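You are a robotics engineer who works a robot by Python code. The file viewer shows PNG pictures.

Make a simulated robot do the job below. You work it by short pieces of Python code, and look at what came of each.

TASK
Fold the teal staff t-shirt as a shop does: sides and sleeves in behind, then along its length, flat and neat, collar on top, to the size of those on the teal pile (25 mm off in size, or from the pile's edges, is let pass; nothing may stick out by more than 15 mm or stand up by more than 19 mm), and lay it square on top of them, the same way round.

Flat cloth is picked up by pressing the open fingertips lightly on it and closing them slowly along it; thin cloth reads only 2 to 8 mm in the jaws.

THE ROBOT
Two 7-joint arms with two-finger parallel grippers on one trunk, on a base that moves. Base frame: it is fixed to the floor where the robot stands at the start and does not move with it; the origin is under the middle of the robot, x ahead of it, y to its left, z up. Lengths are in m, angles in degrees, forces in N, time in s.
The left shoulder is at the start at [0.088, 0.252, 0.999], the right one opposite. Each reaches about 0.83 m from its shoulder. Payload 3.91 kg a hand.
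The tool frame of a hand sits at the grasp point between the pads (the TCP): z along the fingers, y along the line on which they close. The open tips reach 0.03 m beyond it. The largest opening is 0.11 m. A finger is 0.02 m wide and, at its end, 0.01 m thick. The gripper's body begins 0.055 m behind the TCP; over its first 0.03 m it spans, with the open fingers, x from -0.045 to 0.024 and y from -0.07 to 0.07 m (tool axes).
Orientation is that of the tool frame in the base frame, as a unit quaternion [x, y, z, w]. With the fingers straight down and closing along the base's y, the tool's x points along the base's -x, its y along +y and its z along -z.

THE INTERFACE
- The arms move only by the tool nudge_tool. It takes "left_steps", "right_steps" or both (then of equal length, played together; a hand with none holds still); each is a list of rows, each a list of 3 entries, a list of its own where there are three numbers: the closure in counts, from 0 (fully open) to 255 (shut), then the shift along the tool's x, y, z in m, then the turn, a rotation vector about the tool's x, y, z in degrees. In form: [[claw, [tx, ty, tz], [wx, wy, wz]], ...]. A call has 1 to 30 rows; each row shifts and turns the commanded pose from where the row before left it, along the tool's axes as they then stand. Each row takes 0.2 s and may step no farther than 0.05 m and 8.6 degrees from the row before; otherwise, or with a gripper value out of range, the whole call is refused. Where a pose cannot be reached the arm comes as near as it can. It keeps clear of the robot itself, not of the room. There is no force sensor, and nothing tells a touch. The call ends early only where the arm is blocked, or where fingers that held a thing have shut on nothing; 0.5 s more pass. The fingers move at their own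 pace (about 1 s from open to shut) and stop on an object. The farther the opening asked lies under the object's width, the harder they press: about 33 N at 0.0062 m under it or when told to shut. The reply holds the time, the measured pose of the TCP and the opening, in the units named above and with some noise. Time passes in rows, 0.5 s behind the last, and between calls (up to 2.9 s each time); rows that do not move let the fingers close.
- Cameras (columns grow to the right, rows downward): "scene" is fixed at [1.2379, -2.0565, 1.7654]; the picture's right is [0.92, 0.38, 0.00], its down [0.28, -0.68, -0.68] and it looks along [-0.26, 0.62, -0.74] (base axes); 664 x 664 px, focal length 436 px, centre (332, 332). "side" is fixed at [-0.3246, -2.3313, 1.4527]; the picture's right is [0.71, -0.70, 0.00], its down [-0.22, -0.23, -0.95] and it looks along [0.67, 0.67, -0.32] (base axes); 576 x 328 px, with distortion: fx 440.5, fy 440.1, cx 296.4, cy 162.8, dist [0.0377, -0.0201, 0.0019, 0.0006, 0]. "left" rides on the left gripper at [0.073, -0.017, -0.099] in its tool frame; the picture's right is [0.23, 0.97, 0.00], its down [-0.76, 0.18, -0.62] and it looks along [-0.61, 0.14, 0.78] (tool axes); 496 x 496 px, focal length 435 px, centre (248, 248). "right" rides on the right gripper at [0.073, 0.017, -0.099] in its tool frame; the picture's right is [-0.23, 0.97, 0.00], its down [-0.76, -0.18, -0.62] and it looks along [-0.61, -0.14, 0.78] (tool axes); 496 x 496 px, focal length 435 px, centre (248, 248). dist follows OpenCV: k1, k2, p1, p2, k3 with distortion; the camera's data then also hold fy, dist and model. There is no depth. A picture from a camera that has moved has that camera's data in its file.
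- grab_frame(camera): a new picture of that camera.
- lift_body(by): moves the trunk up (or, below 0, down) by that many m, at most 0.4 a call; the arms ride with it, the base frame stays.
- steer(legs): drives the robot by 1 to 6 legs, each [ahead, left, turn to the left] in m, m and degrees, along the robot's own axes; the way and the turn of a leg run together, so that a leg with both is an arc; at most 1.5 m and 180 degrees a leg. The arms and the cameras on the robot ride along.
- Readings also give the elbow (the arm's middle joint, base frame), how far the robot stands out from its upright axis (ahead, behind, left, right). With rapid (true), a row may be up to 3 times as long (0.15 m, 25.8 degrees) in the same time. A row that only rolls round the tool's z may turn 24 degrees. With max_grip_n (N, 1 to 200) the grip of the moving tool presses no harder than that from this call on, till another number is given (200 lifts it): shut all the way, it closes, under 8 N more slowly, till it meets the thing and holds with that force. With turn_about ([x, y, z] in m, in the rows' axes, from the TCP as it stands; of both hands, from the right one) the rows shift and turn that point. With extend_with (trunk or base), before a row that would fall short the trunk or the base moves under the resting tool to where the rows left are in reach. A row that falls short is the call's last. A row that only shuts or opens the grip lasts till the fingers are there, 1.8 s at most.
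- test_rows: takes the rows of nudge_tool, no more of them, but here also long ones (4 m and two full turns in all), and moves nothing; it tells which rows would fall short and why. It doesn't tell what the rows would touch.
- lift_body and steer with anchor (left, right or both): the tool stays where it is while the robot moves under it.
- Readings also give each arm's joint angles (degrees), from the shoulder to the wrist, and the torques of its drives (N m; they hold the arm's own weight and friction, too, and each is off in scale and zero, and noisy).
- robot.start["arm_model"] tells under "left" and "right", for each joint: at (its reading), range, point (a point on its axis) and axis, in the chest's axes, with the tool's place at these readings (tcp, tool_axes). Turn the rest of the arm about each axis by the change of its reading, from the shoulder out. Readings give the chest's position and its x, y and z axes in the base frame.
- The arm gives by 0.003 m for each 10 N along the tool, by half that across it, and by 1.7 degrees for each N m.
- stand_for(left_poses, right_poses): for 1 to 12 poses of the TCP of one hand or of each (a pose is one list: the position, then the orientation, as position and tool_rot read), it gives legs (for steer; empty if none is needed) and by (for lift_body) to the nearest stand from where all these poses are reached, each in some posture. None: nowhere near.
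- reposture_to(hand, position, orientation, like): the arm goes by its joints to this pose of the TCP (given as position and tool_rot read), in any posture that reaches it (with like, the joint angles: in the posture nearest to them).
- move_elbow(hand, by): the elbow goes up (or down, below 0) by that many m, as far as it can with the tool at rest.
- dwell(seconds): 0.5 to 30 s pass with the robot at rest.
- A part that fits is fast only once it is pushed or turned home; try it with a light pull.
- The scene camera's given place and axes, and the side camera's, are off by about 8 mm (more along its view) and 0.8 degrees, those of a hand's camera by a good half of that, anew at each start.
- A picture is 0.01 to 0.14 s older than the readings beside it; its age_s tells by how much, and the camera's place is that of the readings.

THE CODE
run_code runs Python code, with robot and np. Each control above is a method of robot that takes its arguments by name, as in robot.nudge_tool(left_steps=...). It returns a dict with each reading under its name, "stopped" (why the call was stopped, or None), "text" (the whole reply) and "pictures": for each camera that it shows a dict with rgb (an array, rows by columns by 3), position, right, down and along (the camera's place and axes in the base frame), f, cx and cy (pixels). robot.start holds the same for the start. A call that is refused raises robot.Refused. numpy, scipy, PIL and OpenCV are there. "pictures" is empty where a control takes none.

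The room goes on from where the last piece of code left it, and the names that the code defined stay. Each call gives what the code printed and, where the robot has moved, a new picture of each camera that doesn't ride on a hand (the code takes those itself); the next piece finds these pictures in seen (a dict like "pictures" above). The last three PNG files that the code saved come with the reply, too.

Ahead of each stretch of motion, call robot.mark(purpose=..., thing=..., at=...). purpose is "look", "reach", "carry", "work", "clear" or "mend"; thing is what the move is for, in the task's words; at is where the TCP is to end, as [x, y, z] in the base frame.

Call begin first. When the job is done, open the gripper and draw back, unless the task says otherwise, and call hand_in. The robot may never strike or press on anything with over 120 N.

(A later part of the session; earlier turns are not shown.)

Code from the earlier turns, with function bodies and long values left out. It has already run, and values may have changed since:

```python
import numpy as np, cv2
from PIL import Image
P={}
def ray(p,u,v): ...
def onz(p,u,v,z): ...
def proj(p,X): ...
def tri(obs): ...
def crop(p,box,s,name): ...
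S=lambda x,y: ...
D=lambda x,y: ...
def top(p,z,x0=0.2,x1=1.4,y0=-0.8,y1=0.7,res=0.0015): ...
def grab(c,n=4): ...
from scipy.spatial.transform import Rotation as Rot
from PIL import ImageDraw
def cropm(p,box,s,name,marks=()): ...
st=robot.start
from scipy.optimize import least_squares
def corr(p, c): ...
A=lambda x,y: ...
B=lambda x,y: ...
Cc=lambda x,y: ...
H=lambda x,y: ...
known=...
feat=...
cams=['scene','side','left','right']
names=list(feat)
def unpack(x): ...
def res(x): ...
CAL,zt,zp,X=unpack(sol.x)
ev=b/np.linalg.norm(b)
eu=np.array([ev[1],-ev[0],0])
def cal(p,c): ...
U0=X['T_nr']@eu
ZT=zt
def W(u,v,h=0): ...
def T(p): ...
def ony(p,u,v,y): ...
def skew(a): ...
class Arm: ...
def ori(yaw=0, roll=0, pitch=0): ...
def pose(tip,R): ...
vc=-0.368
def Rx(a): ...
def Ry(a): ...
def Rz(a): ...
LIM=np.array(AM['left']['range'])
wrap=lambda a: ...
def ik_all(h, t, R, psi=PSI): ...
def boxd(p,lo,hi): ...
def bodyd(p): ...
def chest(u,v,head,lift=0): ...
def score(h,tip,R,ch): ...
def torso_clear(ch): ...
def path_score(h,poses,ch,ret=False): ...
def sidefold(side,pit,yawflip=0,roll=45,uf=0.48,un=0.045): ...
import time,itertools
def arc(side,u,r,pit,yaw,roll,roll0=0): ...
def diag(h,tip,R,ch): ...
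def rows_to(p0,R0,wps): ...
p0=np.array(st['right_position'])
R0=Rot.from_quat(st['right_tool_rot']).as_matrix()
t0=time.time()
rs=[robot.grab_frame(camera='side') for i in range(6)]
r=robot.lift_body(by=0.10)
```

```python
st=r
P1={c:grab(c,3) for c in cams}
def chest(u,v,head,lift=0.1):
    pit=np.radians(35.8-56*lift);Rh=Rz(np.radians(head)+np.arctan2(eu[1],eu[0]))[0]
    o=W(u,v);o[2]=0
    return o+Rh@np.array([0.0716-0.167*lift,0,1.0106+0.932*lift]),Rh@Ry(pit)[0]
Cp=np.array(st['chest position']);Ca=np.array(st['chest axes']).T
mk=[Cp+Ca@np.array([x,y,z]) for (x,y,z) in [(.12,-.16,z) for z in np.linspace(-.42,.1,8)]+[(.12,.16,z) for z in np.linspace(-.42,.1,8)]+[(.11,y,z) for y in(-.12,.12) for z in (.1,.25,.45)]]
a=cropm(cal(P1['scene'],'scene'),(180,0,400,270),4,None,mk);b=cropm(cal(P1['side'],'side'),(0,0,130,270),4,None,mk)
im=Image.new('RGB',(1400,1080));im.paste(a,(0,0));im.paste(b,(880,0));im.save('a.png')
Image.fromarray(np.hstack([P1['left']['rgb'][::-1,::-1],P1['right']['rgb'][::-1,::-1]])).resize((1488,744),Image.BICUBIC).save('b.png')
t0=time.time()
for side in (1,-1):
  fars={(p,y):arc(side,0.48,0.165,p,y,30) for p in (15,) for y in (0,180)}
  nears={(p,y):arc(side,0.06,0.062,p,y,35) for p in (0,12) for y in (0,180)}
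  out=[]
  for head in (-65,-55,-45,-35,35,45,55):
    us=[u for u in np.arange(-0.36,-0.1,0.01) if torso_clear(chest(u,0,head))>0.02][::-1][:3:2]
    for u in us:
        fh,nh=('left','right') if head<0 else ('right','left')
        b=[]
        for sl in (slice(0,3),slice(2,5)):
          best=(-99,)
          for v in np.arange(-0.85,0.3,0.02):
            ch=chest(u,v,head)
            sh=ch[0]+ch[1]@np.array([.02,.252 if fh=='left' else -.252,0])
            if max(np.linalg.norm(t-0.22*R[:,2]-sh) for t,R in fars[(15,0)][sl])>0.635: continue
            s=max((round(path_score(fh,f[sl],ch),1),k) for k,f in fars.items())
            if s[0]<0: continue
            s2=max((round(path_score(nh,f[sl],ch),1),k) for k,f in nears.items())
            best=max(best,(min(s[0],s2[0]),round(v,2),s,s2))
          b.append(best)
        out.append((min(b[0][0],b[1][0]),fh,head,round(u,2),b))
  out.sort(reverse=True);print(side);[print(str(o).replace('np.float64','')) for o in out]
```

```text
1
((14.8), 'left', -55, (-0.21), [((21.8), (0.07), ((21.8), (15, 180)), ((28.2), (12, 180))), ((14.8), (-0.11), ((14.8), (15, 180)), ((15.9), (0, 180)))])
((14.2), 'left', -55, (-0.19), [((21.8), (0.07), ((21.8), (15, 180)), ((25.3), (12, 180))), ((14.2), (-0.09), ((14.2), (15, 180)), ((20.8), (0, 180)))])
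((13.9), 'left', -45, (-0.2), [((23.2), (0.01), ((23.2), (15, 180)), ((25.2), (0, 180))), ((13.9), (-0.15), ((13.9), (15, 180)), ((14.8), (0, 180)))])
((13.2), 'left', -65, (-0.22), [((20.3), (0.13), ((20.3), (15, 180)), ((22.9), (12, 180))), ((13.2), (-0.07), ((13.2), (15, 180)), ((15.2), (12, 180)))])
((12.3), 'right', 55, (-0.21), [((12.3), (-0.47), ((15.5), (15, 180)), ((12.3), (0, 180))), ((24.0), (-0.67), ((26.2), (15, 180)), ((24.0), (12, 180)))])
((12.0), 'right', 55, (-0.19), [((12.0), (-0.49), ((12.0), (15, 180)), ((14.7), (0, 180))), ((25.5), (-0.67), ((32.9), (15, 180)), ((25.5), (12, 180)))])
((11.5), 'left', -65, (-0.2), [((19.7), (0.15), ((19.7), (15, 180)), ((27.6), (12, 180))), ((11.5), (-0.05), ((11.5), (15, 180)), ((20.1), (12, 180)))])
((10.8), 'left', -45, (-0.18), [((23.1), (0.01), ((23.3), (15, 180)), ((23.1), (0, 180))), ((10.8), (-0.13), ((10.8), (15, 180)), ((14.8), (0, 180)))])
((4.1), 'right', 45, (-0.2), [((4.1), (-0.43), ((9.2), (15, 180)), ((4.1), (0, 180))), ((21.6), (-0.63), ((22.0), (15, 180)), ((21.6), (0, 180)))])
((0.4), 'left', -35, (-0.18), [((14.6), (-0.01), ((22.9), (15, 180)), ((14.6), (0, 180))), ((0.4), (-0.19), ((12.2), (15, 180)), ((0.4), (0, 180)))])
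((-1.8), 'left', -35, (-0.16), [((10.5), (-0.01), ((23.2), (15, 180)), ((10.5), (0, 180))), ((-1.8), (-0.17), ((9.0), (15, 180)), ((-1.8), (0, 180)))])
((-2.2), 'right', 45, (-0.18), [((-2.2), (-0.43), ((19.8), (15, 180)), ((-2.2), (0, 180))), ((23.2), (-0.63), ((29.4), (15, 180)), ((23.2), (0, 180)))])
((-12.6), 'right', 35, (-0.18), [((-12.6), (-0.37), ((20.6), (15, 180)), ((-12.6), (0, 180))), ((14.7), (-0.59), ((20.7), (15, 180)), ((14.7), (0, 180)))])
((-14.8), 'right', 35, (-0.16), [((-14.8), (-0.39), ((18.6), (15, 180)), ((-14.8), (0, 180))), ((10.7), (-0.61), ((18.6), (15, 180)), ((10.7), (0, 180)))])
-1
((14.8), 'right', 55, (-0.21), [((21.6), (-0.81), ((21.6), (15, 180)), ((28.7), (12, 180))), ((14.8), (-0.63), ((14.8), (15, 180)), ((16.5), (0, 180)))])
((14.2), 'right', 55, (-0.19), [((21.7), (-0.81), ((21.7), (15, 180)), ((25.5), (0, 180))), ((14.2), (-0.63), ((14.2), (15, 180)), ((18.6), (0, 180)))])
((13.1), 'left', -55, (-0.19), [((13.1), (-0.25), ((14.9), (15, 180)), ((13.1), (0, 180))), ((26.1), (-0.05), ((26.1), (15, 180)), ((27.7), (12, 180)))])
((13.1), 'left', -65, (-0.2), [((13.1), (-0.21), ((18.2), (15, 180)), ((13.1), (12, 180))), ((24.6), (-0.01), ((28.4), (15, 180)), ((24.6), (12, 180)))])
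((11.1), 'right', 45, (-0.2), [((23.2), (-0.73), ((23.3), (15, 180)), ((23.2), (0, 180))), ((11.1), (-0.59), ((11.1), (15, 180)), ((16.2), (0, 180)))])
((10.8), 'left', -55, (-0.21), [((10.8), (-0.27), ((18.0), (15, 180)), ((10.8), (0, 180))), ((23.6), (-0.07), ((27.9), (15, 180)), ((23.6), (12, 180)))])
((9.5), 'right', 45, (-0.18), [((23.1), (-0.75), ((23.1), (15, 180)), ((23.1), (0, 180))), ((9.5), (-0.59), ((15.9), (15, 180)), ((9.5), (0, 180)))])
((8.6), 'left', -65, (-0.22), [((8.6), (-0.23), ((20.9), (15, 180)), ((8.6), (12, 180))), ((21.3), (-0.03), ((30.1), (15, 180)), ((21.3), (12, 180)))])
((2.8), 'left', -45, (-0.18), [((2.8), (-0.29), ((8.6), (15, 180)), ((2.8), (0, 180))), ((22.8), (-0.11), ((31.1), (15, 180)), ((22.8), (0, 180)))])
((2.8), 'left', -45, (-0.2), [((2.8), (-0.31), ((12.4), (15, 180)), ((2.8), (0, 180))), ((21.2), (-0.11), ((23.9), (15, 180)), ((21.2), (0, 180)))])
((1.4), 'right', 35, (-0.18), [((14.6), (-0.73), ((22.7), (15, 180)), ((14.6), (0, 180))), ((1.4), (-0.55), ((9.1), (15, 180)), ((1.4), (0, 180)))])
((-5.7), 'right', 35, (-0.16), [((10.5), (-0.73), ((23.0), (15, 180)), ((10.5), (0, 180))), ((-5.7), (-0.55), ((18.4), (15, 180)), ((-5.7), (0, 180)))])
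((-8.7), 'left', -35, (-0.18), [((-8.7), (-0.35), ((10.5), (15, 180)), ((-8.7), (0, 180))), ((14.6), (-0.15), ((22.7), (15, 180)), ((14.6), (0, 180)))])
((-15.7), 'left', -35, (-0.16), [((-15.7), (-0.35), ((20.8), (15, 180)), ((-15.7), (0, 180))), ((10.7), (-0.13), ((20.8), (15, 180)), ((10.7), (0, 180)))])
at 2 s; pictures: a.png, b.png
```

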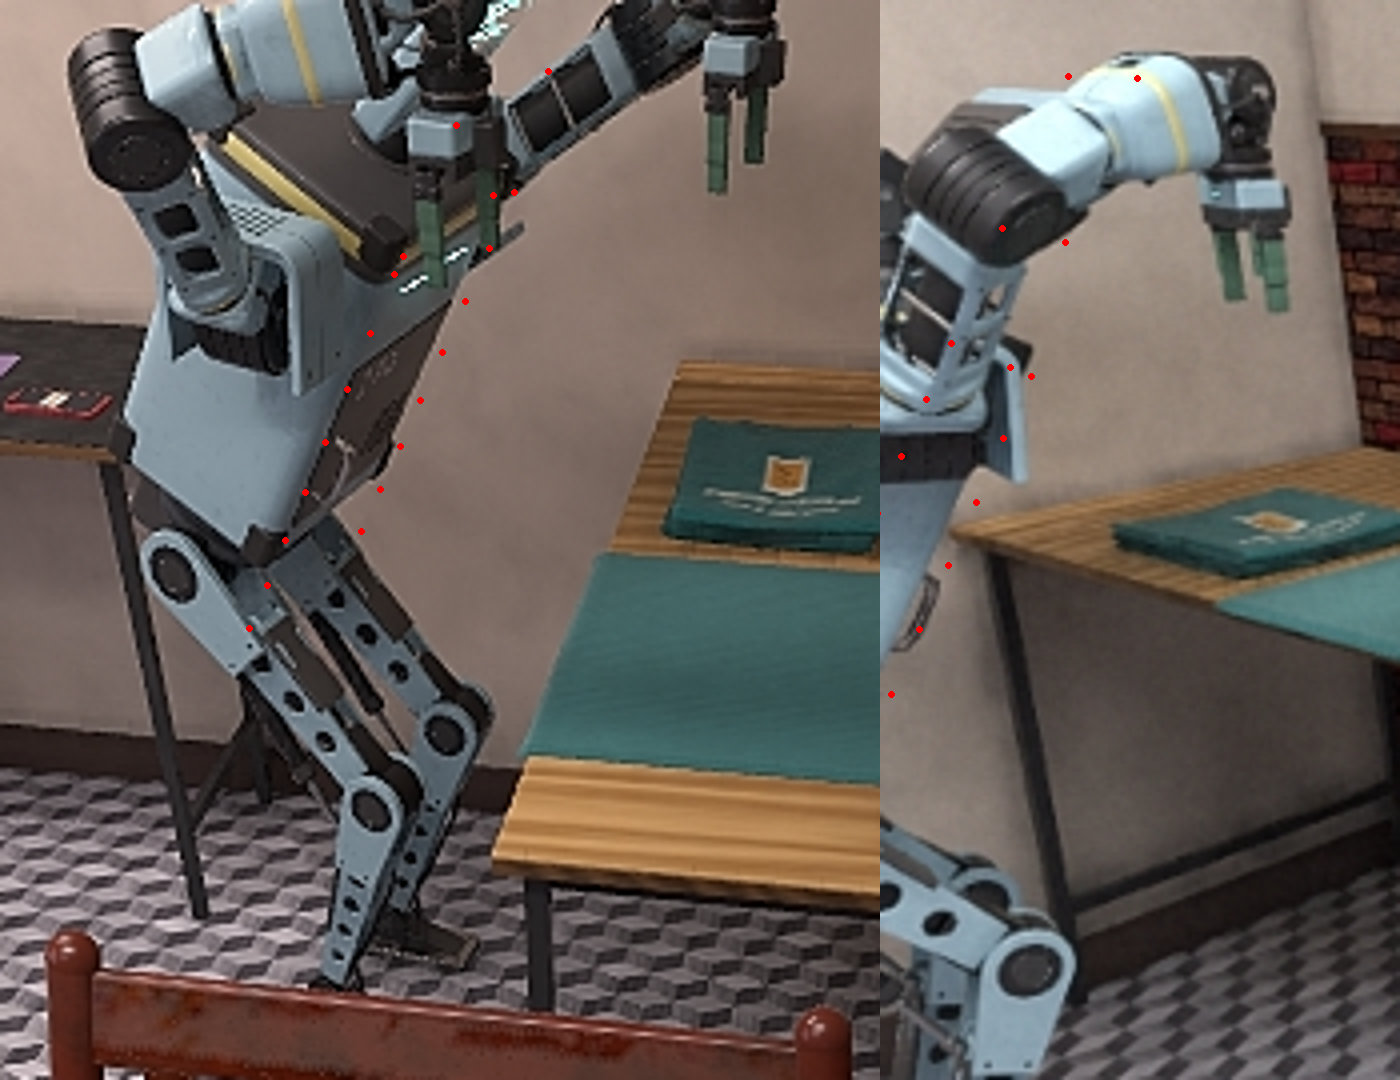

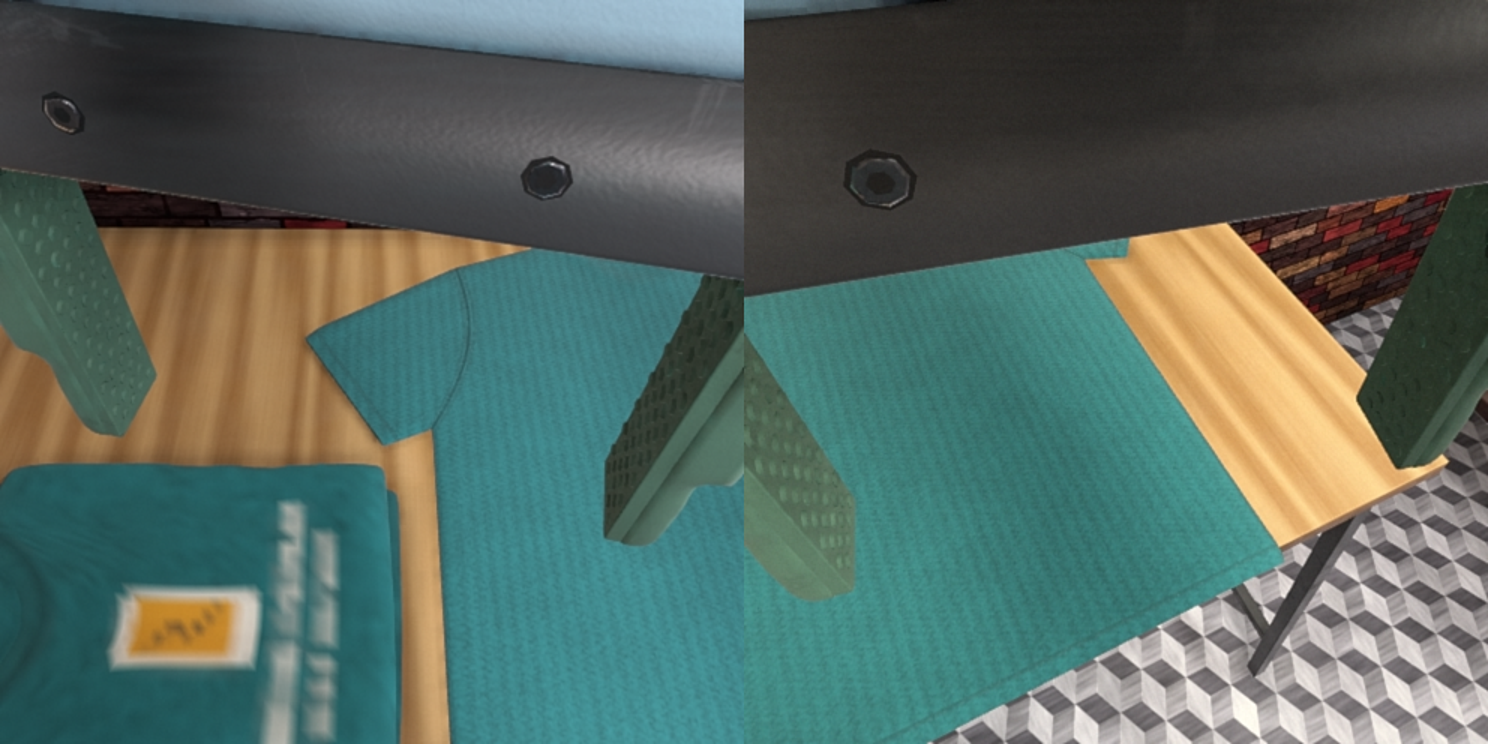

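```python
TA=np.degrees(np.arctan2(eu[1],eu[0]))
def upd(r):
    global st
    st=r
    if r['stopped']: print('STOPPED:',r['stopped'])
    return r
def basepose():
    x,y,h=st['robot x, y, heading'];t=T([x,y,0]);return t[0],t[1],h-TA
def leg_to(u,v,head):
    x,y,h=st['robot x, y, heading'];g=W(u,v)
    d=Rz(-np.radians(h))[0][:2,:2]@(g[:2]-[x,y]);th=np.radians(head+TA-h)
    if abs(th)>1e-3:
        V=np.array([[np.sin(th),-(1-np.cos(th))],[1-np.cos(th),np.sin(th)]])/th;d=np.linalg.solve(V,d)
    return [float(d[0]),float(d[1]),float(np.degrees(th))]
def curch(): return np.array(st['chest position']),np.array(st['chest axes']).T
def cur(h): return np.array(st[h+'_position']),Rot.from_quat(st[h+'_tool_rot']).as_matrix()
def tip(h): p,R=cur(h);return T(p+0.03*R[:,2])
def show():
    print('t',st['time_s'],'base',np.round(basepose(),3),'chest z',st['chest position'][2])
    for h in ('left','right'): print(h,'tip',tip(h).round(4),'w',st[h+'_grip_width'],'q',st[h+'_joint angles'],'tq',st[h+'_joint torques'])
upd(robot.steer(legs=[leg_to(-0.195,0.07,-55)]));show()
def seq_score(h,seq):
    # seq: (tip,R,chest); best margin per branch and start swivel (backward pass)
    best=None
    for t,R,ch in seq[::-1]:
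        s,q=score(h,t,R,ch)
        if best is not None:
            b=best
            for k in (1,2,3): b=np.maximum(b,np.maximum(np.roll(best,k,1),np.roll(best,-k,1)))
            s0=s;s=np.minimum(s,b)
        best=s
    return best,s0,q
def options(h,seq):
    best,s0,q=seq_score(h,seq)
    for b in range(4):
        i=(best[b]+0.01*s0[b]).argmax()
        if best[b,i]>3: print('  ',h,'br',b,'path %.1f start %.1f'%(best[b,i],s0[b,i]),q[b,i].round(0),'dq',np.abs(q[b,i]-st[h+'_joint angles']).round(0))
c1,c2,c3,c4=[chest(-0.195,v,-55) for v in (0.07,-0.10,-0.25,-0.06)]
for h,(u,rr,pit,roll) in (('left',(0.48,0.165,15,30)),('right',(0.06,0.062,0,35))):
  for y in (0,180):
    a=arc(1,u,rr,pit,y,roll);b=arc(-1,u,rr,pit,y,roll)
    s1=[(*x,c1) for x in a[:3]]+[(*x,c2) for x in a[2:]]
    s2=[(*x,c3) for x in b[:3]]+[(*x,c4) for x in b[2:]]
    print(h,y,'fold1');options(h,s1);print(h,y,'fold2');options(h,s2)
```

```text
t 4.2 base [ -0.199   0.073 -53.252] chest z 1.1039
left tip [ 0.1574 -0.314   0.3997] w 0.11 q [153.1, 8.1, -83.5, 57.3, -66.3, 115.2, -123.3] tq [18.33, 2.25, 5.82, -3.06, 0.3, -0.14, 0.18]
right tip [-0.2466 -0.4435  0.4074] w 0.11 q [24.8, 134.8, 34.4, 97.2, 139.2, -102.7, 30.0] tq [7.95, 8.49, 6.41, -4.28, -0.08, -0.03, -0.01]
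left 0 fold1
   left br 0 path 14.4 start 35.2 [109.  73. -90. 105.  69. -80.  90.] dq [ 44.  65.   6.  47. 135. 195. 213.]
   left br 1 path 14.4 start 35.2 [ 109.   73.  -90.  105. -111.   80.  -90.] dq [44. 65.  6. 47. 45. 35. 33.]
left 0 fold2
   left br 0 path 12.3 start 12.3 [101.  11. -36.  32.  24. -89.  63.] dq [ 53.   2.  47.  25.  90. 205. 187.]
   left br 1 path 12.3 start 12.3 [ 102.   12.  -44.   32. -149.   88. -115.] dq [51.  4. 40. 25. 82. 27.  9.]
left 180 fold1
   left br 0 path 14.4 start 35.2 [109.  73. -90. 105.  69. -80. -90.] dq [ 44.  65.   6.  47. 135. 195.  33.]
   left br 1 path 14.4 start 35.2 [ 109.   73.  -90.  105. -111.   80.   90.] dq [ 44.  65.   6.  47.  45.  35. 213.]
left 180 fold2
   left br 0 path 12.3 start 12.3 [ 101.   11.  -36.   32.   24.  -89. -117.] dq [ 53.   2.  47.  25.  90. 205.   7.]
   left br 1 path 12.3 start 12.3 [ 102.   12.  -44.   32. -149.   88.   65.] dq [ 51.   4.  40.  25.  82.  27. 189.]
right 0 fold1
   right br 0 path 18.9 start 24.4 [111.   1. -95. 107.  80. -88.  52.] dq [ 86. 133. 129.  10.  59.  15.  22.]
   right br 1 path 18.9 start 24.4 [ 111.    1.  -95.  107. -100.   88. -128.] dq [ 86. 133. 129.  10. 239. 191. 158.]
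right 0 fold2
   right br 0 path 14.5 start 32.0 [ 120.    9. -102.  104.   86.  -79.   41.] dq [ 95. 126. 136.   7.  53.  24.  11.]
   right br 1 path 14.5 start 32.0 [ 120.    9. -102.  104.  -94.   79. -139.] dq [ 95. 126. 136.   7. 233. 181. 169.]
right 180 fold1
   right br 0 path 18.9 start 24.4 [ 111.    1.  -95.  107.   80.  -88. -128.] dq [ 86. 133. 129.  10.  59.  15. 158.]
   right br 1 path 18.9 start 24.4 [ 111.    1.  -95.  107. -100.   88.   52.] dq [ 86. 133. 129.  10. 239. 191.  22.]
right 180 fold2
   right br 0 path 14.5 start 32.0 [ 120.    9. -102.  104.   86.  -79. -139.] dq [ 95. 126. 136.   7.  53.  24. 169.]
   right br 1 path 14.5 start 32.0 [ 120.    9. -102.  104.  -94.   79.   41.] dq [ 95. 126. 136.   7. 233. 181.  11.]
at 4 s; pictures: scene, side
```

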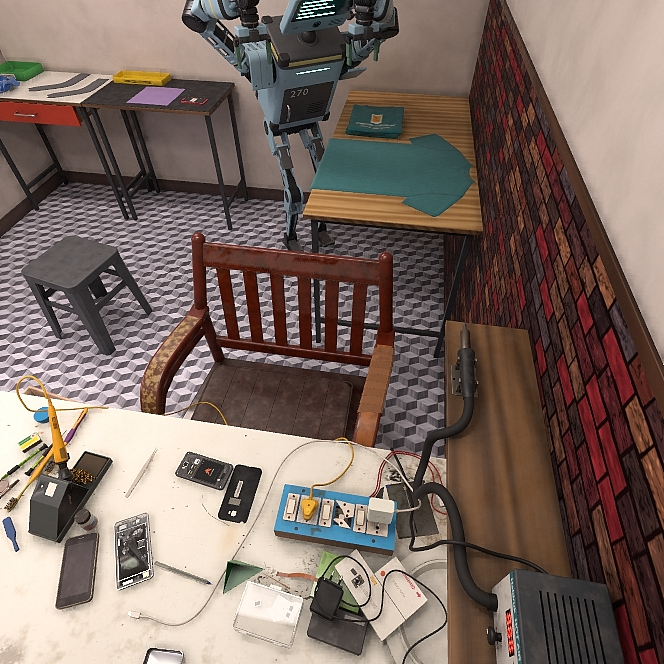

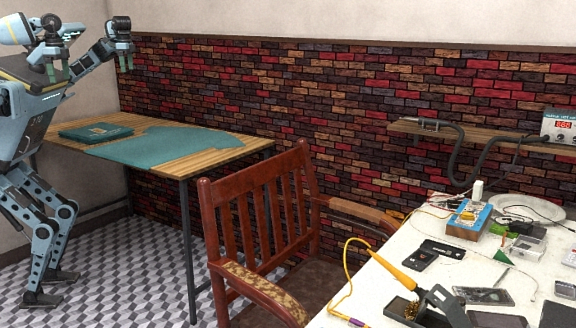

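```python
P2={c:grab(c,3) for c in cams}
def topT(p,h=0.002,u0=-0.08,u1=0.74,v0=-0.84,v1=0.30,res=0.001,grid=0.05,name=None,marks=()):
    us=np.arange(u1,u0,-res);vs=np.arange(v1,v0,-res)
    Uu,Vv=np.meshgrid(us,vs,indexing='ij')
    Xw=(U0+Uu.ravel())[:,None]*eu+Vv.ravel()[:,None]*ev+np.array([0,0,ZT+h])
    uv=proj(p,Xw);uv[(Xw-p['position'])@p['along']<0.01]=-1
    uv=uv.reshape(*Uu.shape,2).astype(np.float32)
    im=Image.fromarray(cv2.remap(p['rgb'],uv[...,0],uv[...,1],cv2.INTER_CUBIC));d=ImageDraw.Draw(im,'RGBA')
    if grid:
        for u in np.arange(np.ceil(u0/grid)*grid,u1,grid):
            y=(u1-u)/res;d.line([0,y,im.width,y],fill=(255,255,255,60));d.text((2,y-11),'%.2f'%u,fill=(255,255,0,255))
        for v in np.arange(np.ceil(v0/grid)*grid,v1,grid):
            x=(v1-v)/res;d.line([x,0,x,im.height],fill=(255,255,255,60));d.text((x+2,2),'%.2f'%v,fill=(255,255,0,255))
    for u,v in marks:
        x,y=(v1-v)/res,(u1-u)/res;d.ellipse([x-2,y-2,x+2,y+2],fill=(255,0,0,255))
    if name: im.save(name)
    return im
FM=[T(X[n])[:2] for n in names if feat[n][0]<2]
Image.fromarray(np.hstack([P2['left']['rgb'],P2['right']['rgb']])).resize((1984,992),Image.BICUBIC).save('a.png')
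topT(cal(P2['left'],'left'),name='b.png',marks=FM)
topT(cal(P1['right'],'right'),name='c.png',marks=FM)
```

```text
at 4 s; pictures: a.png, b.png, c.png
```

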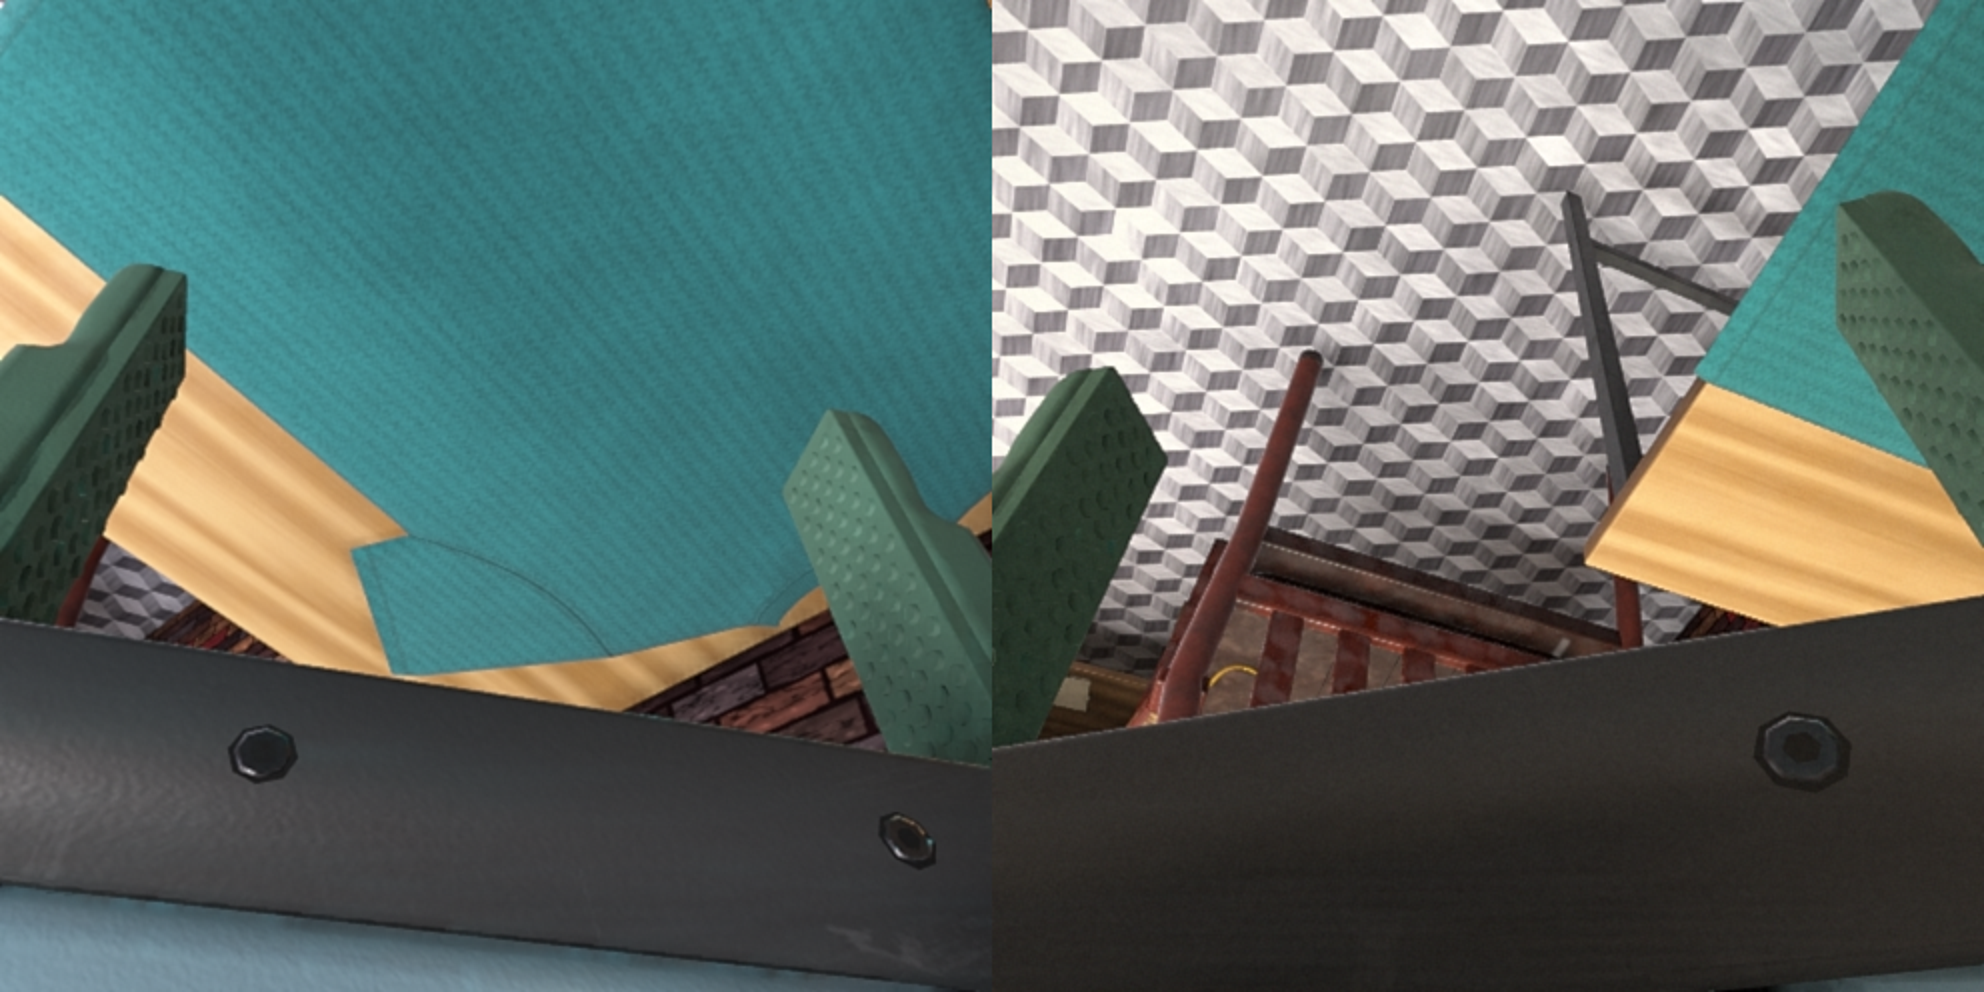

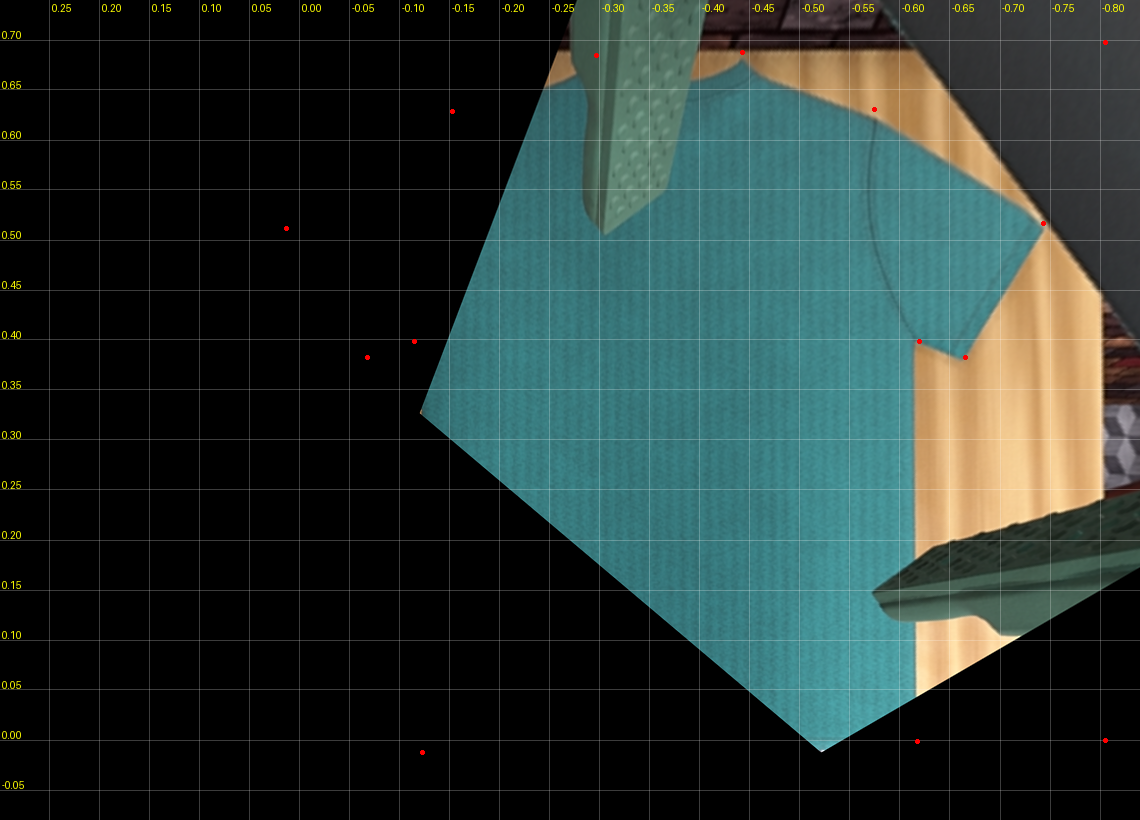

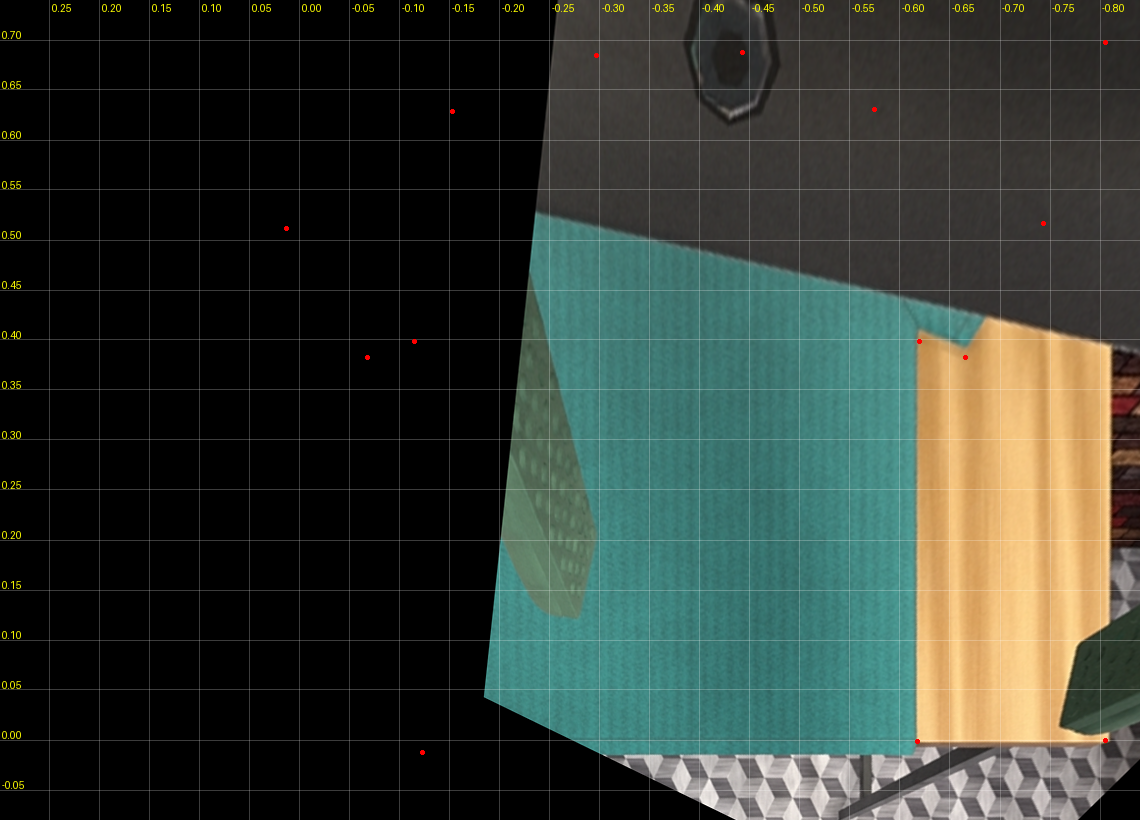

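```python
VW={'scene':('scene',P['scene']),'side':('side',P['side']),'left':('left',P['left']),'right':('right',P['right']),
    'l1':('left',P1['left']),'r1':('right',P1['right']),'l2':('left',P2['left']),'r2':('right',P2['right'])}
G=lambda x,y:(496-x/1.5,496-y/1.5)
def add(n,vw,uv,kind=1):
    if n not in feat: feat[n]=(kind,[])
    feat[n][1].append((vw,uv))
for n,xy in dict(slvR=(393,674),slvR2=(352,549),pitR=(407,536),shR=(611,656),neckR=(778,626)).items(): add(n,'l2',H(*xy))
for n,xy in dict(T_nr=(597,563),edgeR=(716,380),hemR=(705,373)).items(): add(n,'r2',H(*xy))
for n,xy in dict(slvL=(306,340),slvL2=(385,445),pitL=(433,430),shL=(458,268),pile3=(384,468),crest1=(109,667),crest2=(120,588),crest3=(252,669),crest4=(258,590)).items(): add(n,'l1',G(*xy))
for n,xy in dict(T_nr=(702,462),edgeR=(536,547),hemR=(539,561),pitR=(342,260),slvR2=(384,257)).items(): add(n,'r1',G(*xy))
add('hemR','right',H(237,313))
def bundle():
    global CAL,zt,zp,X,names
    names=list(feat);hv=[k for k in VW if VW[k][0] in('left','right')];N=26+2*len(names)
    def res(x):
        C,zt,zp,X=unpack(x);r=[]
        Q={k:corr(p,C[c]) for k,(c,p) in VW.items()}
        for i,k in enumerate(hv):
            e=x[N+6*i:N+6*i+6];Q[k]=corr(Q[k],e);r+=list(e[:3]/np.radians(.15))+list(e[3:]/.0015)
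        for c in cams:
            k=1 if c in('scene','side') else 0.6
            r+=list(C[c][:3]/np.radians(0.55*k))+list(C[c][3:]/np.array([.005,.005,.009])/k)
        for c,uv,Xk in known: r+=list((proj(Q[c],Xk)[0]-uv)/0.7)
        for n in names:
            for c,uv in feat[n][1]:
                s=0.6 if c in('scene','side') else 1.0
                if feat[n][0]==2: s*=2
                r+=list((proj(Q[c],X[n])[0]-uv)/s)
        a=X['T_fr']-X['T_nr'];b=X['T_nl']-X['T_nr']
        r+=[a@b/np.linalg.norm(b)/0.002]+list((X['T_nr']+a+b-X['T_fl'])[:2]/0.003)
        return np.array(r)
    x0=np.r_[np.zeros(24),0.80,0.84,np.concatenate([onz(VW[feat[n][1][0][0]][1],*feat[n][1][0][1],0.81)[:2] for n in names]),np.zeros(6*len(hv))]
    sol=least_squares(res,x0,loss='soft_l1',x_scale=0.01)
    CAL,zt,zp,X=unpack(sol.x);cov=np.linalg.inv(sol.jac.T@sol.jac)
    print('cost',sol.cost,'zt',zt,'zp',zp,np.sqrt(np.diag(cov))[24:26])
    for c in cams: print(c,np.degrees(CAL[c][:3]).round(2),CAL[c][3:].round(4))
    for n in names: print(n,T(X[n]).round(3))
bundle()
```

```text
cost 20.2325024381972 zt 0.8021412753282154 zp 0.835362619370735 [0.00199297 0.00299459]
scene [-0.28  0.13  0.44] [-0.0001 -0.002  -0.0024]
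side [ 0.04 -0.62 -0.35] [-0.0005 -0.006  -0.0003]
left [0.15 0.14 0.05] [ 0.0005 -0.001  -0.0022]
right [-0.01 -0.1  -0.16] [-0.0005  0.0021  0.0093]
T_nr [ 0.001 -0.805  0.   ]
T_fr [ 0.698 -0.806  0.   ]
T_fl [0.699 0.548 0.   ]
T_nl [0.001 0.548 0.   ]
slvR [ 0.516 -0.745  0.002]
slvR2 [ 0.384 -0.664  0.002]
pitR [ 0.401 -0.618  0.002]
edgeR [-0.002 -0.616  0.002]
slvL [0.513 0.014 0.002]
slvL2 [ 0.383 -0.069  0.002]
pitL [ 0.4   -0.115  0.002]
hemL [-0.012 -0.122  0.002]
neckL [ 0.684 -0.297  0.002]
neckR [ 0.688 -0.442  0.002]
shL [ 0.628 -0.155  0.002]
shR [ 0.628 -0.577  0.002]
pile1 [0.064 0.237 0.033]
pile2 [0.339 0.242 0.033]
pile3 [ 0.34  -0.068  0.033]
pile4 [ 0.072 -0.069  0.033]
crest1 [0.174 0.126 0.033]
crest2 [0.23  0.134 0.033]
crest3 [0.176 0.024 0.033]
crest4 [0.232 0.027 0.033]
hemR [-0.014 -0.612  0.002]
at 4 s; pictures: none, as the robot has not moved
```

```python
vc=-0.366
RTb=np.stack([eu,ev,[0,0,1]],1)
def level(spin,down=0,yaw=0):
    # fingers along +u (down deg below level), spin=0: camera (tool x) up... rotation about tool z
    R=RTb@Rz(np.radians(yaw))[0]@Ry(np.radians(down))[0]@np.array([[0,0,1.],[0,-1,0],[1,0,0]])
    return R@Rz(np.radians(spin))[0]
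print(RTb.T@level(90), np.linalg.det(level(0)))
def page(side,spin0,r=0.102,n=7,tot=180):
    out=[]
    for th in np.linspace(0,180,n):
        c_,s_=np.cos(np.radians(th)),np.sin(np.radians(th))
        out.append((W(-0.002,vc+side*(0.137+r*c_),r*s_+0.012*th/180),level(spin0+side*th*tot/180)))
    return out
for side,vs in ((1,[(0.073,-0.08),(0.073,-0.11),(0.073,-0.14)]),(-1,[(-0.25,-0.06),(-0.28,-0.12),(-0.28,-0.16)])):
  for va,vb in vs:
    ca,cb=chest(-0.199,va,-53.3),chest(-0.199,vb,-53.3)
    print('side',side,va,vb)
    for sp in (90,-90):
        a=page(side,sp);print(' spin',sp);options('right',[(*x,ca) for x in a[:4]]+[(*x,cb) for x in a[3:]])
    a=arc(side,0.485,0.165,15,0,30);options('left',[(*x,ca) for x in a[:3]]+[(*x,cb) for x in a[2:]])
```

```text
[[-1.05873949e-17 -2.35087392e-33  1.00000000e+00]
 [-1.00000000e+00 -2.22044605e-16  1.05873949e-17]
 [ 2.22044605e-16 -1.00000000e+00  0.00000000e+00]] 0.9999999999999999
side 1 0.073 -0.08
 spin 90
 spin -90
side 1 0.073 -0.11
 spin 90
 spin -90
   left br 0 path 14.9 start 37.2 [ 125.   69. -110.  101.   73.  -74.   90.] dq [ 28.  61.  26.  44. 139. 189. 213.]
   left br 1 path 14.9 start 37.2 [ 125.   69. -110.  101. -107.   74.  -90.] dq [28. 61. 26. 44. 41. 41. 33.]
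side 1 0.073 -0.14
 spin 90
 spin -90
   left br 0 path 11.8 start 37.2 [ 125.   69. -110.  101.   73.  -74.   90.] dq [ 28.  61.  26.  44. 139. 189. 213.]
   left br 1 path 11.8 start 37.2 [ 125.   69. -110.  101. -107.   74.  -90.] dq [28. 61. 26. 44. 41. 41. 33.]
side -1 -0.25 -0.06
 spin 90
 spin -90
side -1 -0.28 -0.12
 spin 90
 spin -90
   left br 0 path 22.0 start 22.0 [100.  18. -50.  42.  39. -91.  68.] dq [ 53.   9.  33.  15. 105. 206. 191.]
   left br 1 path 22.0 start 22.0 [ 100.   18.  -50.   42. -141.   91. -112.] dq [53.  9. 33. 15. 75. 25. 11.]
side -1 -0.28 -0.16
 spin 90
 spin -90
   left br 0 path 22.0 start 22.0 [100.  18. -50.  42.  39. -91.  68.] dq [ 53.   9.  33.  15. 105. 206. 191.]
   left br 1 path 22.0 start 22.0 [ 100.   18.  -50.   42. -141.   91. -112.] dq [53.  9. 33. 15. 75. 25. 11.]
at 4 s; pictures: none, as the robot has not moved
```

```python
ca=chest(-0.199,0.073,-53.3)
for t,R in page(1,90): diag('right',t,R,ca)
cb=chest(-0.199,-0.10,-53.3)
for t,R in page(1,90): diag('right',t,R,cb)
for down,yaw in ((0,0),(20,0),(0,-25),(0,25),(35,0)):
  print(down,yaw)
  for head in (-53.3,-70,-85):
    print(head,[round(score('right',W(-0.002,-0.127),level(90,down,yaw),chest(-0.2,v,head))[0].max()) for v in np.arange(0.0,0.35,0.04)])
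```

```text
score 13.2 jm 13.2 hand col [0.098 0.178 0.036] [ 13.  33. -56. 131. -61. -10. -27.] [-0.53 -0.17  0.01]
score 3.7 jm 3.7 hand col [0.081 0.172 0.019] [  5.  25. -44. 140.  15. -16. -76.] [-0.53 -0.12  0.  ]
score -2.2 jm -2.2 hand col [0.087 0.173 0.03 ] [ -3.   5. -24. 146.  50. -40. -83.] [-0.47 -0.02 -0.  ]
score -1.8 jm -1.8 hand col [0.114 0.181 0.068] [  5.   2. -14. 146.  56. -50. -49.] [-0.43 -0.04 -0.02]
score 4.4 jm 4.4 hand col [0.155 0.192 0.119] [ 11.  -2.  -4. 140.  65. -58. -24.] [-0.4  -0.06 -0.03]
score 13.6 jm 13.6 hand col [0.199 0.203 0.168] [ 14.  -0.  -0. 130.  73. -57.  -1.] [-0.4  -0.08 -0.04]
score 22.8 jm 22.8 hand col [0.233 0.212 0.202] [ 14.   7.  -3. 121.  83. -49.  19.] [-0.43 -0.11 -0.03]
score -42.2 jm 23.3 hand col [-0.022  0.058 -0.084] [  4.  19. -77. 121. -97. -22. -15.] [-0.5  -0.25 -0.  ]
score -50.8 jm 13.2 hand col [-0.039  0.053 -0.102] [  4.  19. -78. 131. -74. -24. -11.] [-0.51 -0.25 -0.  ]
score -47.7 jm 3.6 hand col [-0.033  0.054 -0.095] [-11.  14. -63. 140. -18. -16. -43.] [-0.53 -0.17  0.04]
score -34.0 jm -2.8 hand col [-0.006  0.061 -0.068] [ -1.  18. -61. 147. -17. -25.  -3.] [-0.51 -0.23  0.01]
score -13.4 jm -3.2 hand col [ 0.036  0.072 -0.027] [  8.  25. -55. 147. -13. -25.  37.] [-0.51 -0.3  -0.  ]
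score 2.3 jm 2.3 hand col [0.079 0.083 0.018] [  6.  26. -44. 142.  14. -17.  47.] [-0.52 -0.3   0.  ]
score 11.1 jm 11.1 hand col [0.113 0.092 0.053] [  1.  22. -36. 133.  60. -14.  30.] [-0.52 -0.26  0.  ]
0 0
-53.3 [-7, 7, 13, 14, 15, 18, 21, 25, 30]
-70 [6, 19, 20, 21, 24, 28, 32, 37, 43]
-85 [15, 24, 27, 30, 34, 38, 44, 44, 42]
20 0
-53.3 [-25, -11, 1, 2, 4, 6, 10, 15, 20]
-70 [-13, 3, 9, 11, 14, 18, 22, 28, 34]
-85 [-6, 11, 17, 20, 24, 29, 35, 42, 43]
0 -25
-53.3 [-38, -24, -10, 4, 15, 15, 17, 19, 22]
-70 [-33, -17, -1, 15, 22, 23, 25, 29, 33]
-85 [-30, -13, 5, 22, 28, 31, 35, 39, 42]
0 25
-53.3 [15, 16, 18, 21, 24, 29, 34, 40, 47]
-70 [23, 25, 27, 31, 36, 41, 48, 55, 54]
-85 [30, 33, 38, 42, 41, 40, 38, 35, 31]
35 0
-53.3 [-32, -18, -4, -2, 0, 3, 7, 11, 17]
-70 [-23, -7, 6, 8, 11, 15, 20, 26, 32]
-85 [-19, -2, 15, 18, 22, 27, 33, 40, 40]
at 4 s; pictures: none, as the robot has not moved
```

```python
def page(side,spin0,yaw=0,r=0.102,n=7,tot=180):
    out=[]
    for th in np.linspace(0,180,n):
        c_,s_=np.cos(np.radians(th)),np.sin(np.radians(th))
        out.append((W(-0.002,vc+side*(0.137+r*c_),r*s_+0.012*th/180),level(spin0+side*th*tot/180,0,yaw)))
    return out
t0=time.time()
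for side in (1,-1):
  for head,u in ((-53.3,-0.199),(-65,-0.2),(-78,-0.19),(-88,-0.19)):
    for yaw in (0,15):
      b=[]
      for sl,sf in ((slice(0,4),slice(0,3)),(slice(3,7),slice(2,5))):
        best=(-99,)
        for v in np.arange(-0.36,0.25,0.02):
            ch=chest(u,v,head)
            s=path_score('left',arc(side,0.485,0.165,15,0,25)[sf],ch)
            if s<0: continue
            s2=max((round(path_score('right',page(side,sp,yaw)[sl],ch),1),sp) for sp in (90,-90))
            best=max(best,(round(min(s,s2[0]),1),round(v,2),round(s,1),s2))
        b.append(best)
      print(side,head,u,'clear %.3f'%torso_clear(chest(u,0,head)),'yaw',yaw,str(b).replace('np.float64',''))
```

```text
1 -53.3 -0.199 clear 0.030 yaw 0 [((0.6), (0.14), (0.6), ((1.7), 90)), ((-27.1), (-0.08), (9.5), ((-27.1), 90))]
1 -53.3 -0.199 clear 0.030 yaw 15 [((5.9), (0.12), (18.0), ((5.9), 90)), ((-4.5), (-0.08), (9.5), ((-4.5), 90))]
1 -65 -0.2 clear 0.026 yaw 0 [((13.7), (0.18), (18.8), ((13.7), 90)), ((0.2), (-0.02), (10.5), ((0.2), 90))]
1 -65 -0.2 clear 0.026 yaw 15 [((19.3), (0.16), (21.7), ((19.3), 90)), ((3.9), (-0.02), (10.5), ((3.9), 90))]
1 -78 -0.19 clear 0.012 yaw 0 [((21.0), (0.24), (21.0), ((31.0), 90)), ((10.3), (0.04), (16.6), ((10.3), 90))]
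1 -78 -0.19 clear 0.012 yaw 15 [((23.3), (0.12), (23.4), ((23.3), 90)), ((16.6), (0.04), (16.6), ((17.7), 90))]
1 -88 -0.19 clear 0.014 yaw 0 [((27.8), (0.18), (27.8), ((30.6), 90)), ((19.6), (0.06), (27.1), ((19.6), 90))]
1 -88 -0.19 clear 0.014 yaw 15 [((27.8), (0.18), (27.8), ((40.1), 90)), ((27.1), (0.06), (27.1), ((28.5), 90))]
-1 -53.3 -0.199 clear 0.030 yaw 0 [((-4.8), (-0.26), (9.0), ((-4.8), 90)), ((8.8), (-0.06), (16.8), ((8.8), 90))]
-1 -53.3 -0.199 clear 0.030 yaw 15 [((-1.1), (-0.26), (9.0), ((-1.1), 90)), ((16.8), (-0.06), (16.8), ((16.8), 90))]
-1 -65 -0.2 clear 0.026 yaw 0 [((5.9), (-0.2), (10.0), ((5.9), 90)), ((22.5), (-0.02), (27.9), ((22.5), 90))]
-1 -65 -0.2 clear 0.026 yaw 15 [((10.6), (-0.22), (22.8), ((10.6), 90)), ((28.5), (-0.04), (35.5), ((28.5), 90))]
-1 -78 -0.19 clear 0.012 yaw 0 [((18.9), (-0.16), (24.4), ((18.9), 90)), ((34.1), (0.02), (34.1), ((38.6), 90))]
-1 -78 -0.19 clear 0.012 yaw 15 [((24.4), (-0.16), (24.4), ((28.2), 90)), ((34.1), (0.02), (34.1), ((48.8), -90))]
-1 -88 -0.19 clear 0.014 yaw 0 [((27.5), (-0.14), (27.5), ((30.3), 90)), ((36.6), (0.02), (36.6), ((39.1), -90))]
-1 -88 -0.19 clear 0.014 yaw 15 [((30.7), (-0.2), (32.0), ((30.7), 90)), ((34.5), (0.0), (34.7), ((34.5), -90))]
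at 4 s; pictures: none, as the robot has not moved
```

```python
Cp,Ca=curch()
mk=[Cp+Ca@np.array([x,y,z]) for (x,y,z) in [(0,y,-.414) for y in (-.2,-.17,-.14,.14,.17,.2)]+[(.1,y,-.3) for y in (-.16,.16)]+[(.1,y,0) for y in (-.16,.16)]]
cropm(cal(P2['scene'],'scene'),(230,0,400,260),4,'a.png',mk)
for side in (1,-1):
  for head in (-75,-82,-90,-98):
   for u in (-0.21,-0.23):
    for yaw in (0,12):
        best=(-99,)
        for v in np.arange(-0.3,0.25,0.01):
            ch=chest(u,v,head)
            s=path_score('left',arc(side,0.485,0.165,15,0,25),ch)
            if s<0: continue
            s2=max((round(path_score('right',page(side,sp,yaw),ch),1),sp) for sp in (90,-90))
            best=max(best,(round(min(s,s2[0]),1),round(v,2),round(s,1),s2))
        print(side,head,u,'yaw',yaw,str(best).replace('np.float64',''))
```

```text
1 -75 -0.21 yaw 0 ((8.4), (0.02), (11.0), ((8.4), 90))
1 -75 -0.21 yaw 12 ((11.0), (0.02), (11.0), ((11.7), 90))
1 -75 -0.23 yaw 0 ((5.9), (0.01), (5.9), ((9.3), 90))
1 -75 -0.23 yaw 12 ((13.3), (0.0), (14.1), ((13.3), 90))
1 -82 -0.21 yaw 0 ((13.3), (0.04), (17.8), ((13.3), 90))
1 -82 -0.21 yaw 12 ((17.8), (0.04), (17.8), ((17.9), 90))
1 -82 -0.23 yaw 0 ((15.0), (0.02), (19.9), ((15.0), 90))
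1 -82 -0.23 yaw 12 ((19.0), (0.02), (19.9), ((19.0), 90))
1 -90 -0.21 yaw 0 ((19.8), (0.06), (20.8), ((19.8), 90))
1 -90 -0.21 yaw 12 ((20.8), (0.06), (20.8), ((25.6), 90))
1 -90 -0.23 yaw 0 ((19.4), (0.05), (19.4), ((21.8), 90))
1 -90 -0.23 yaw 12 ((19.4), (0.05), (19.4), ((27.4), 90))
1 -98 -0.21 yaw 0 ((24.2), (0.08), (24.2), ((26.3), 90))
1 -98 -0.21 yaw 12 ((24.8), (0.04), (26.3), ((24.8), 90))
1 -98 -0.23 yaw 0 ((22.6), (0.06), (25.5), ((22.6), 90))
1 -98 -0.23 yaw 12 ((21.5), (0.04), (26.3), ((21.5), 90))
-1 -75 -0.21 yaw 0 ((13.7), (-0.17), (17.5), ((13.7), 90))
-1 -75 -0.21 yaw 12 ((18.0), (-0.18), (23.0), ((18.0), 90))
-1 -75 -0.23 yaw 0 ((14.7), (-0.19), (19.8), ((14.7), 90))
-1 -75 -0.23 yaw 12 ((19.7), (-0.19), (19.8), ((19.7), 90))
-1 -82 -0.21 yaw 0 ((20.8), (-0.15), (23.0), ((20.8), 90))
-1 -82 -0.21 yaw 12 ((23.0), (-0.15), (23.0), ((26.9), 90))
-1 -82 -0.23 yaw 0 ((21.4), (-0.17), (22.2), ((21.4), 90))
-1 -82 -0.23 yaw 12 ((22.2), (-0.17), (22.2), ((27.4), 90))
-1 -90 -0.21 yaw 0 ((19.7), (-0.21), (21.8), ((19.7), -90))
-1 -90 -0.21 yaw 12 ((24.4), (-0.22), (26.9), ((24.4), -90))
-1 -90 -0.23 yaw 0 ((22.5), (-0.21), (22.5), ((22.7), -90))
-1 -90 -0.23 yaw 12 ((27.4), (-0.22), (27.8), ((27.4), -90))
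-1 -98 -0.21 yaw 0 ((21.8), (-0.15), (21.8), ((22.7), 90))
-1 -98 -0.21 yaw 12 ((16.0), (-0.15), (21.8), ((16.0), 90))
-1 -98 -0.23 yaw 0 ((19.2), (-0.15), (20.5), ((19.2), 90))
-1 -98 -0.23 yaw 12 ((12.1), (-0.15), (20.5), ((12.1), 90))
at 4 s; pictures: a.png
```

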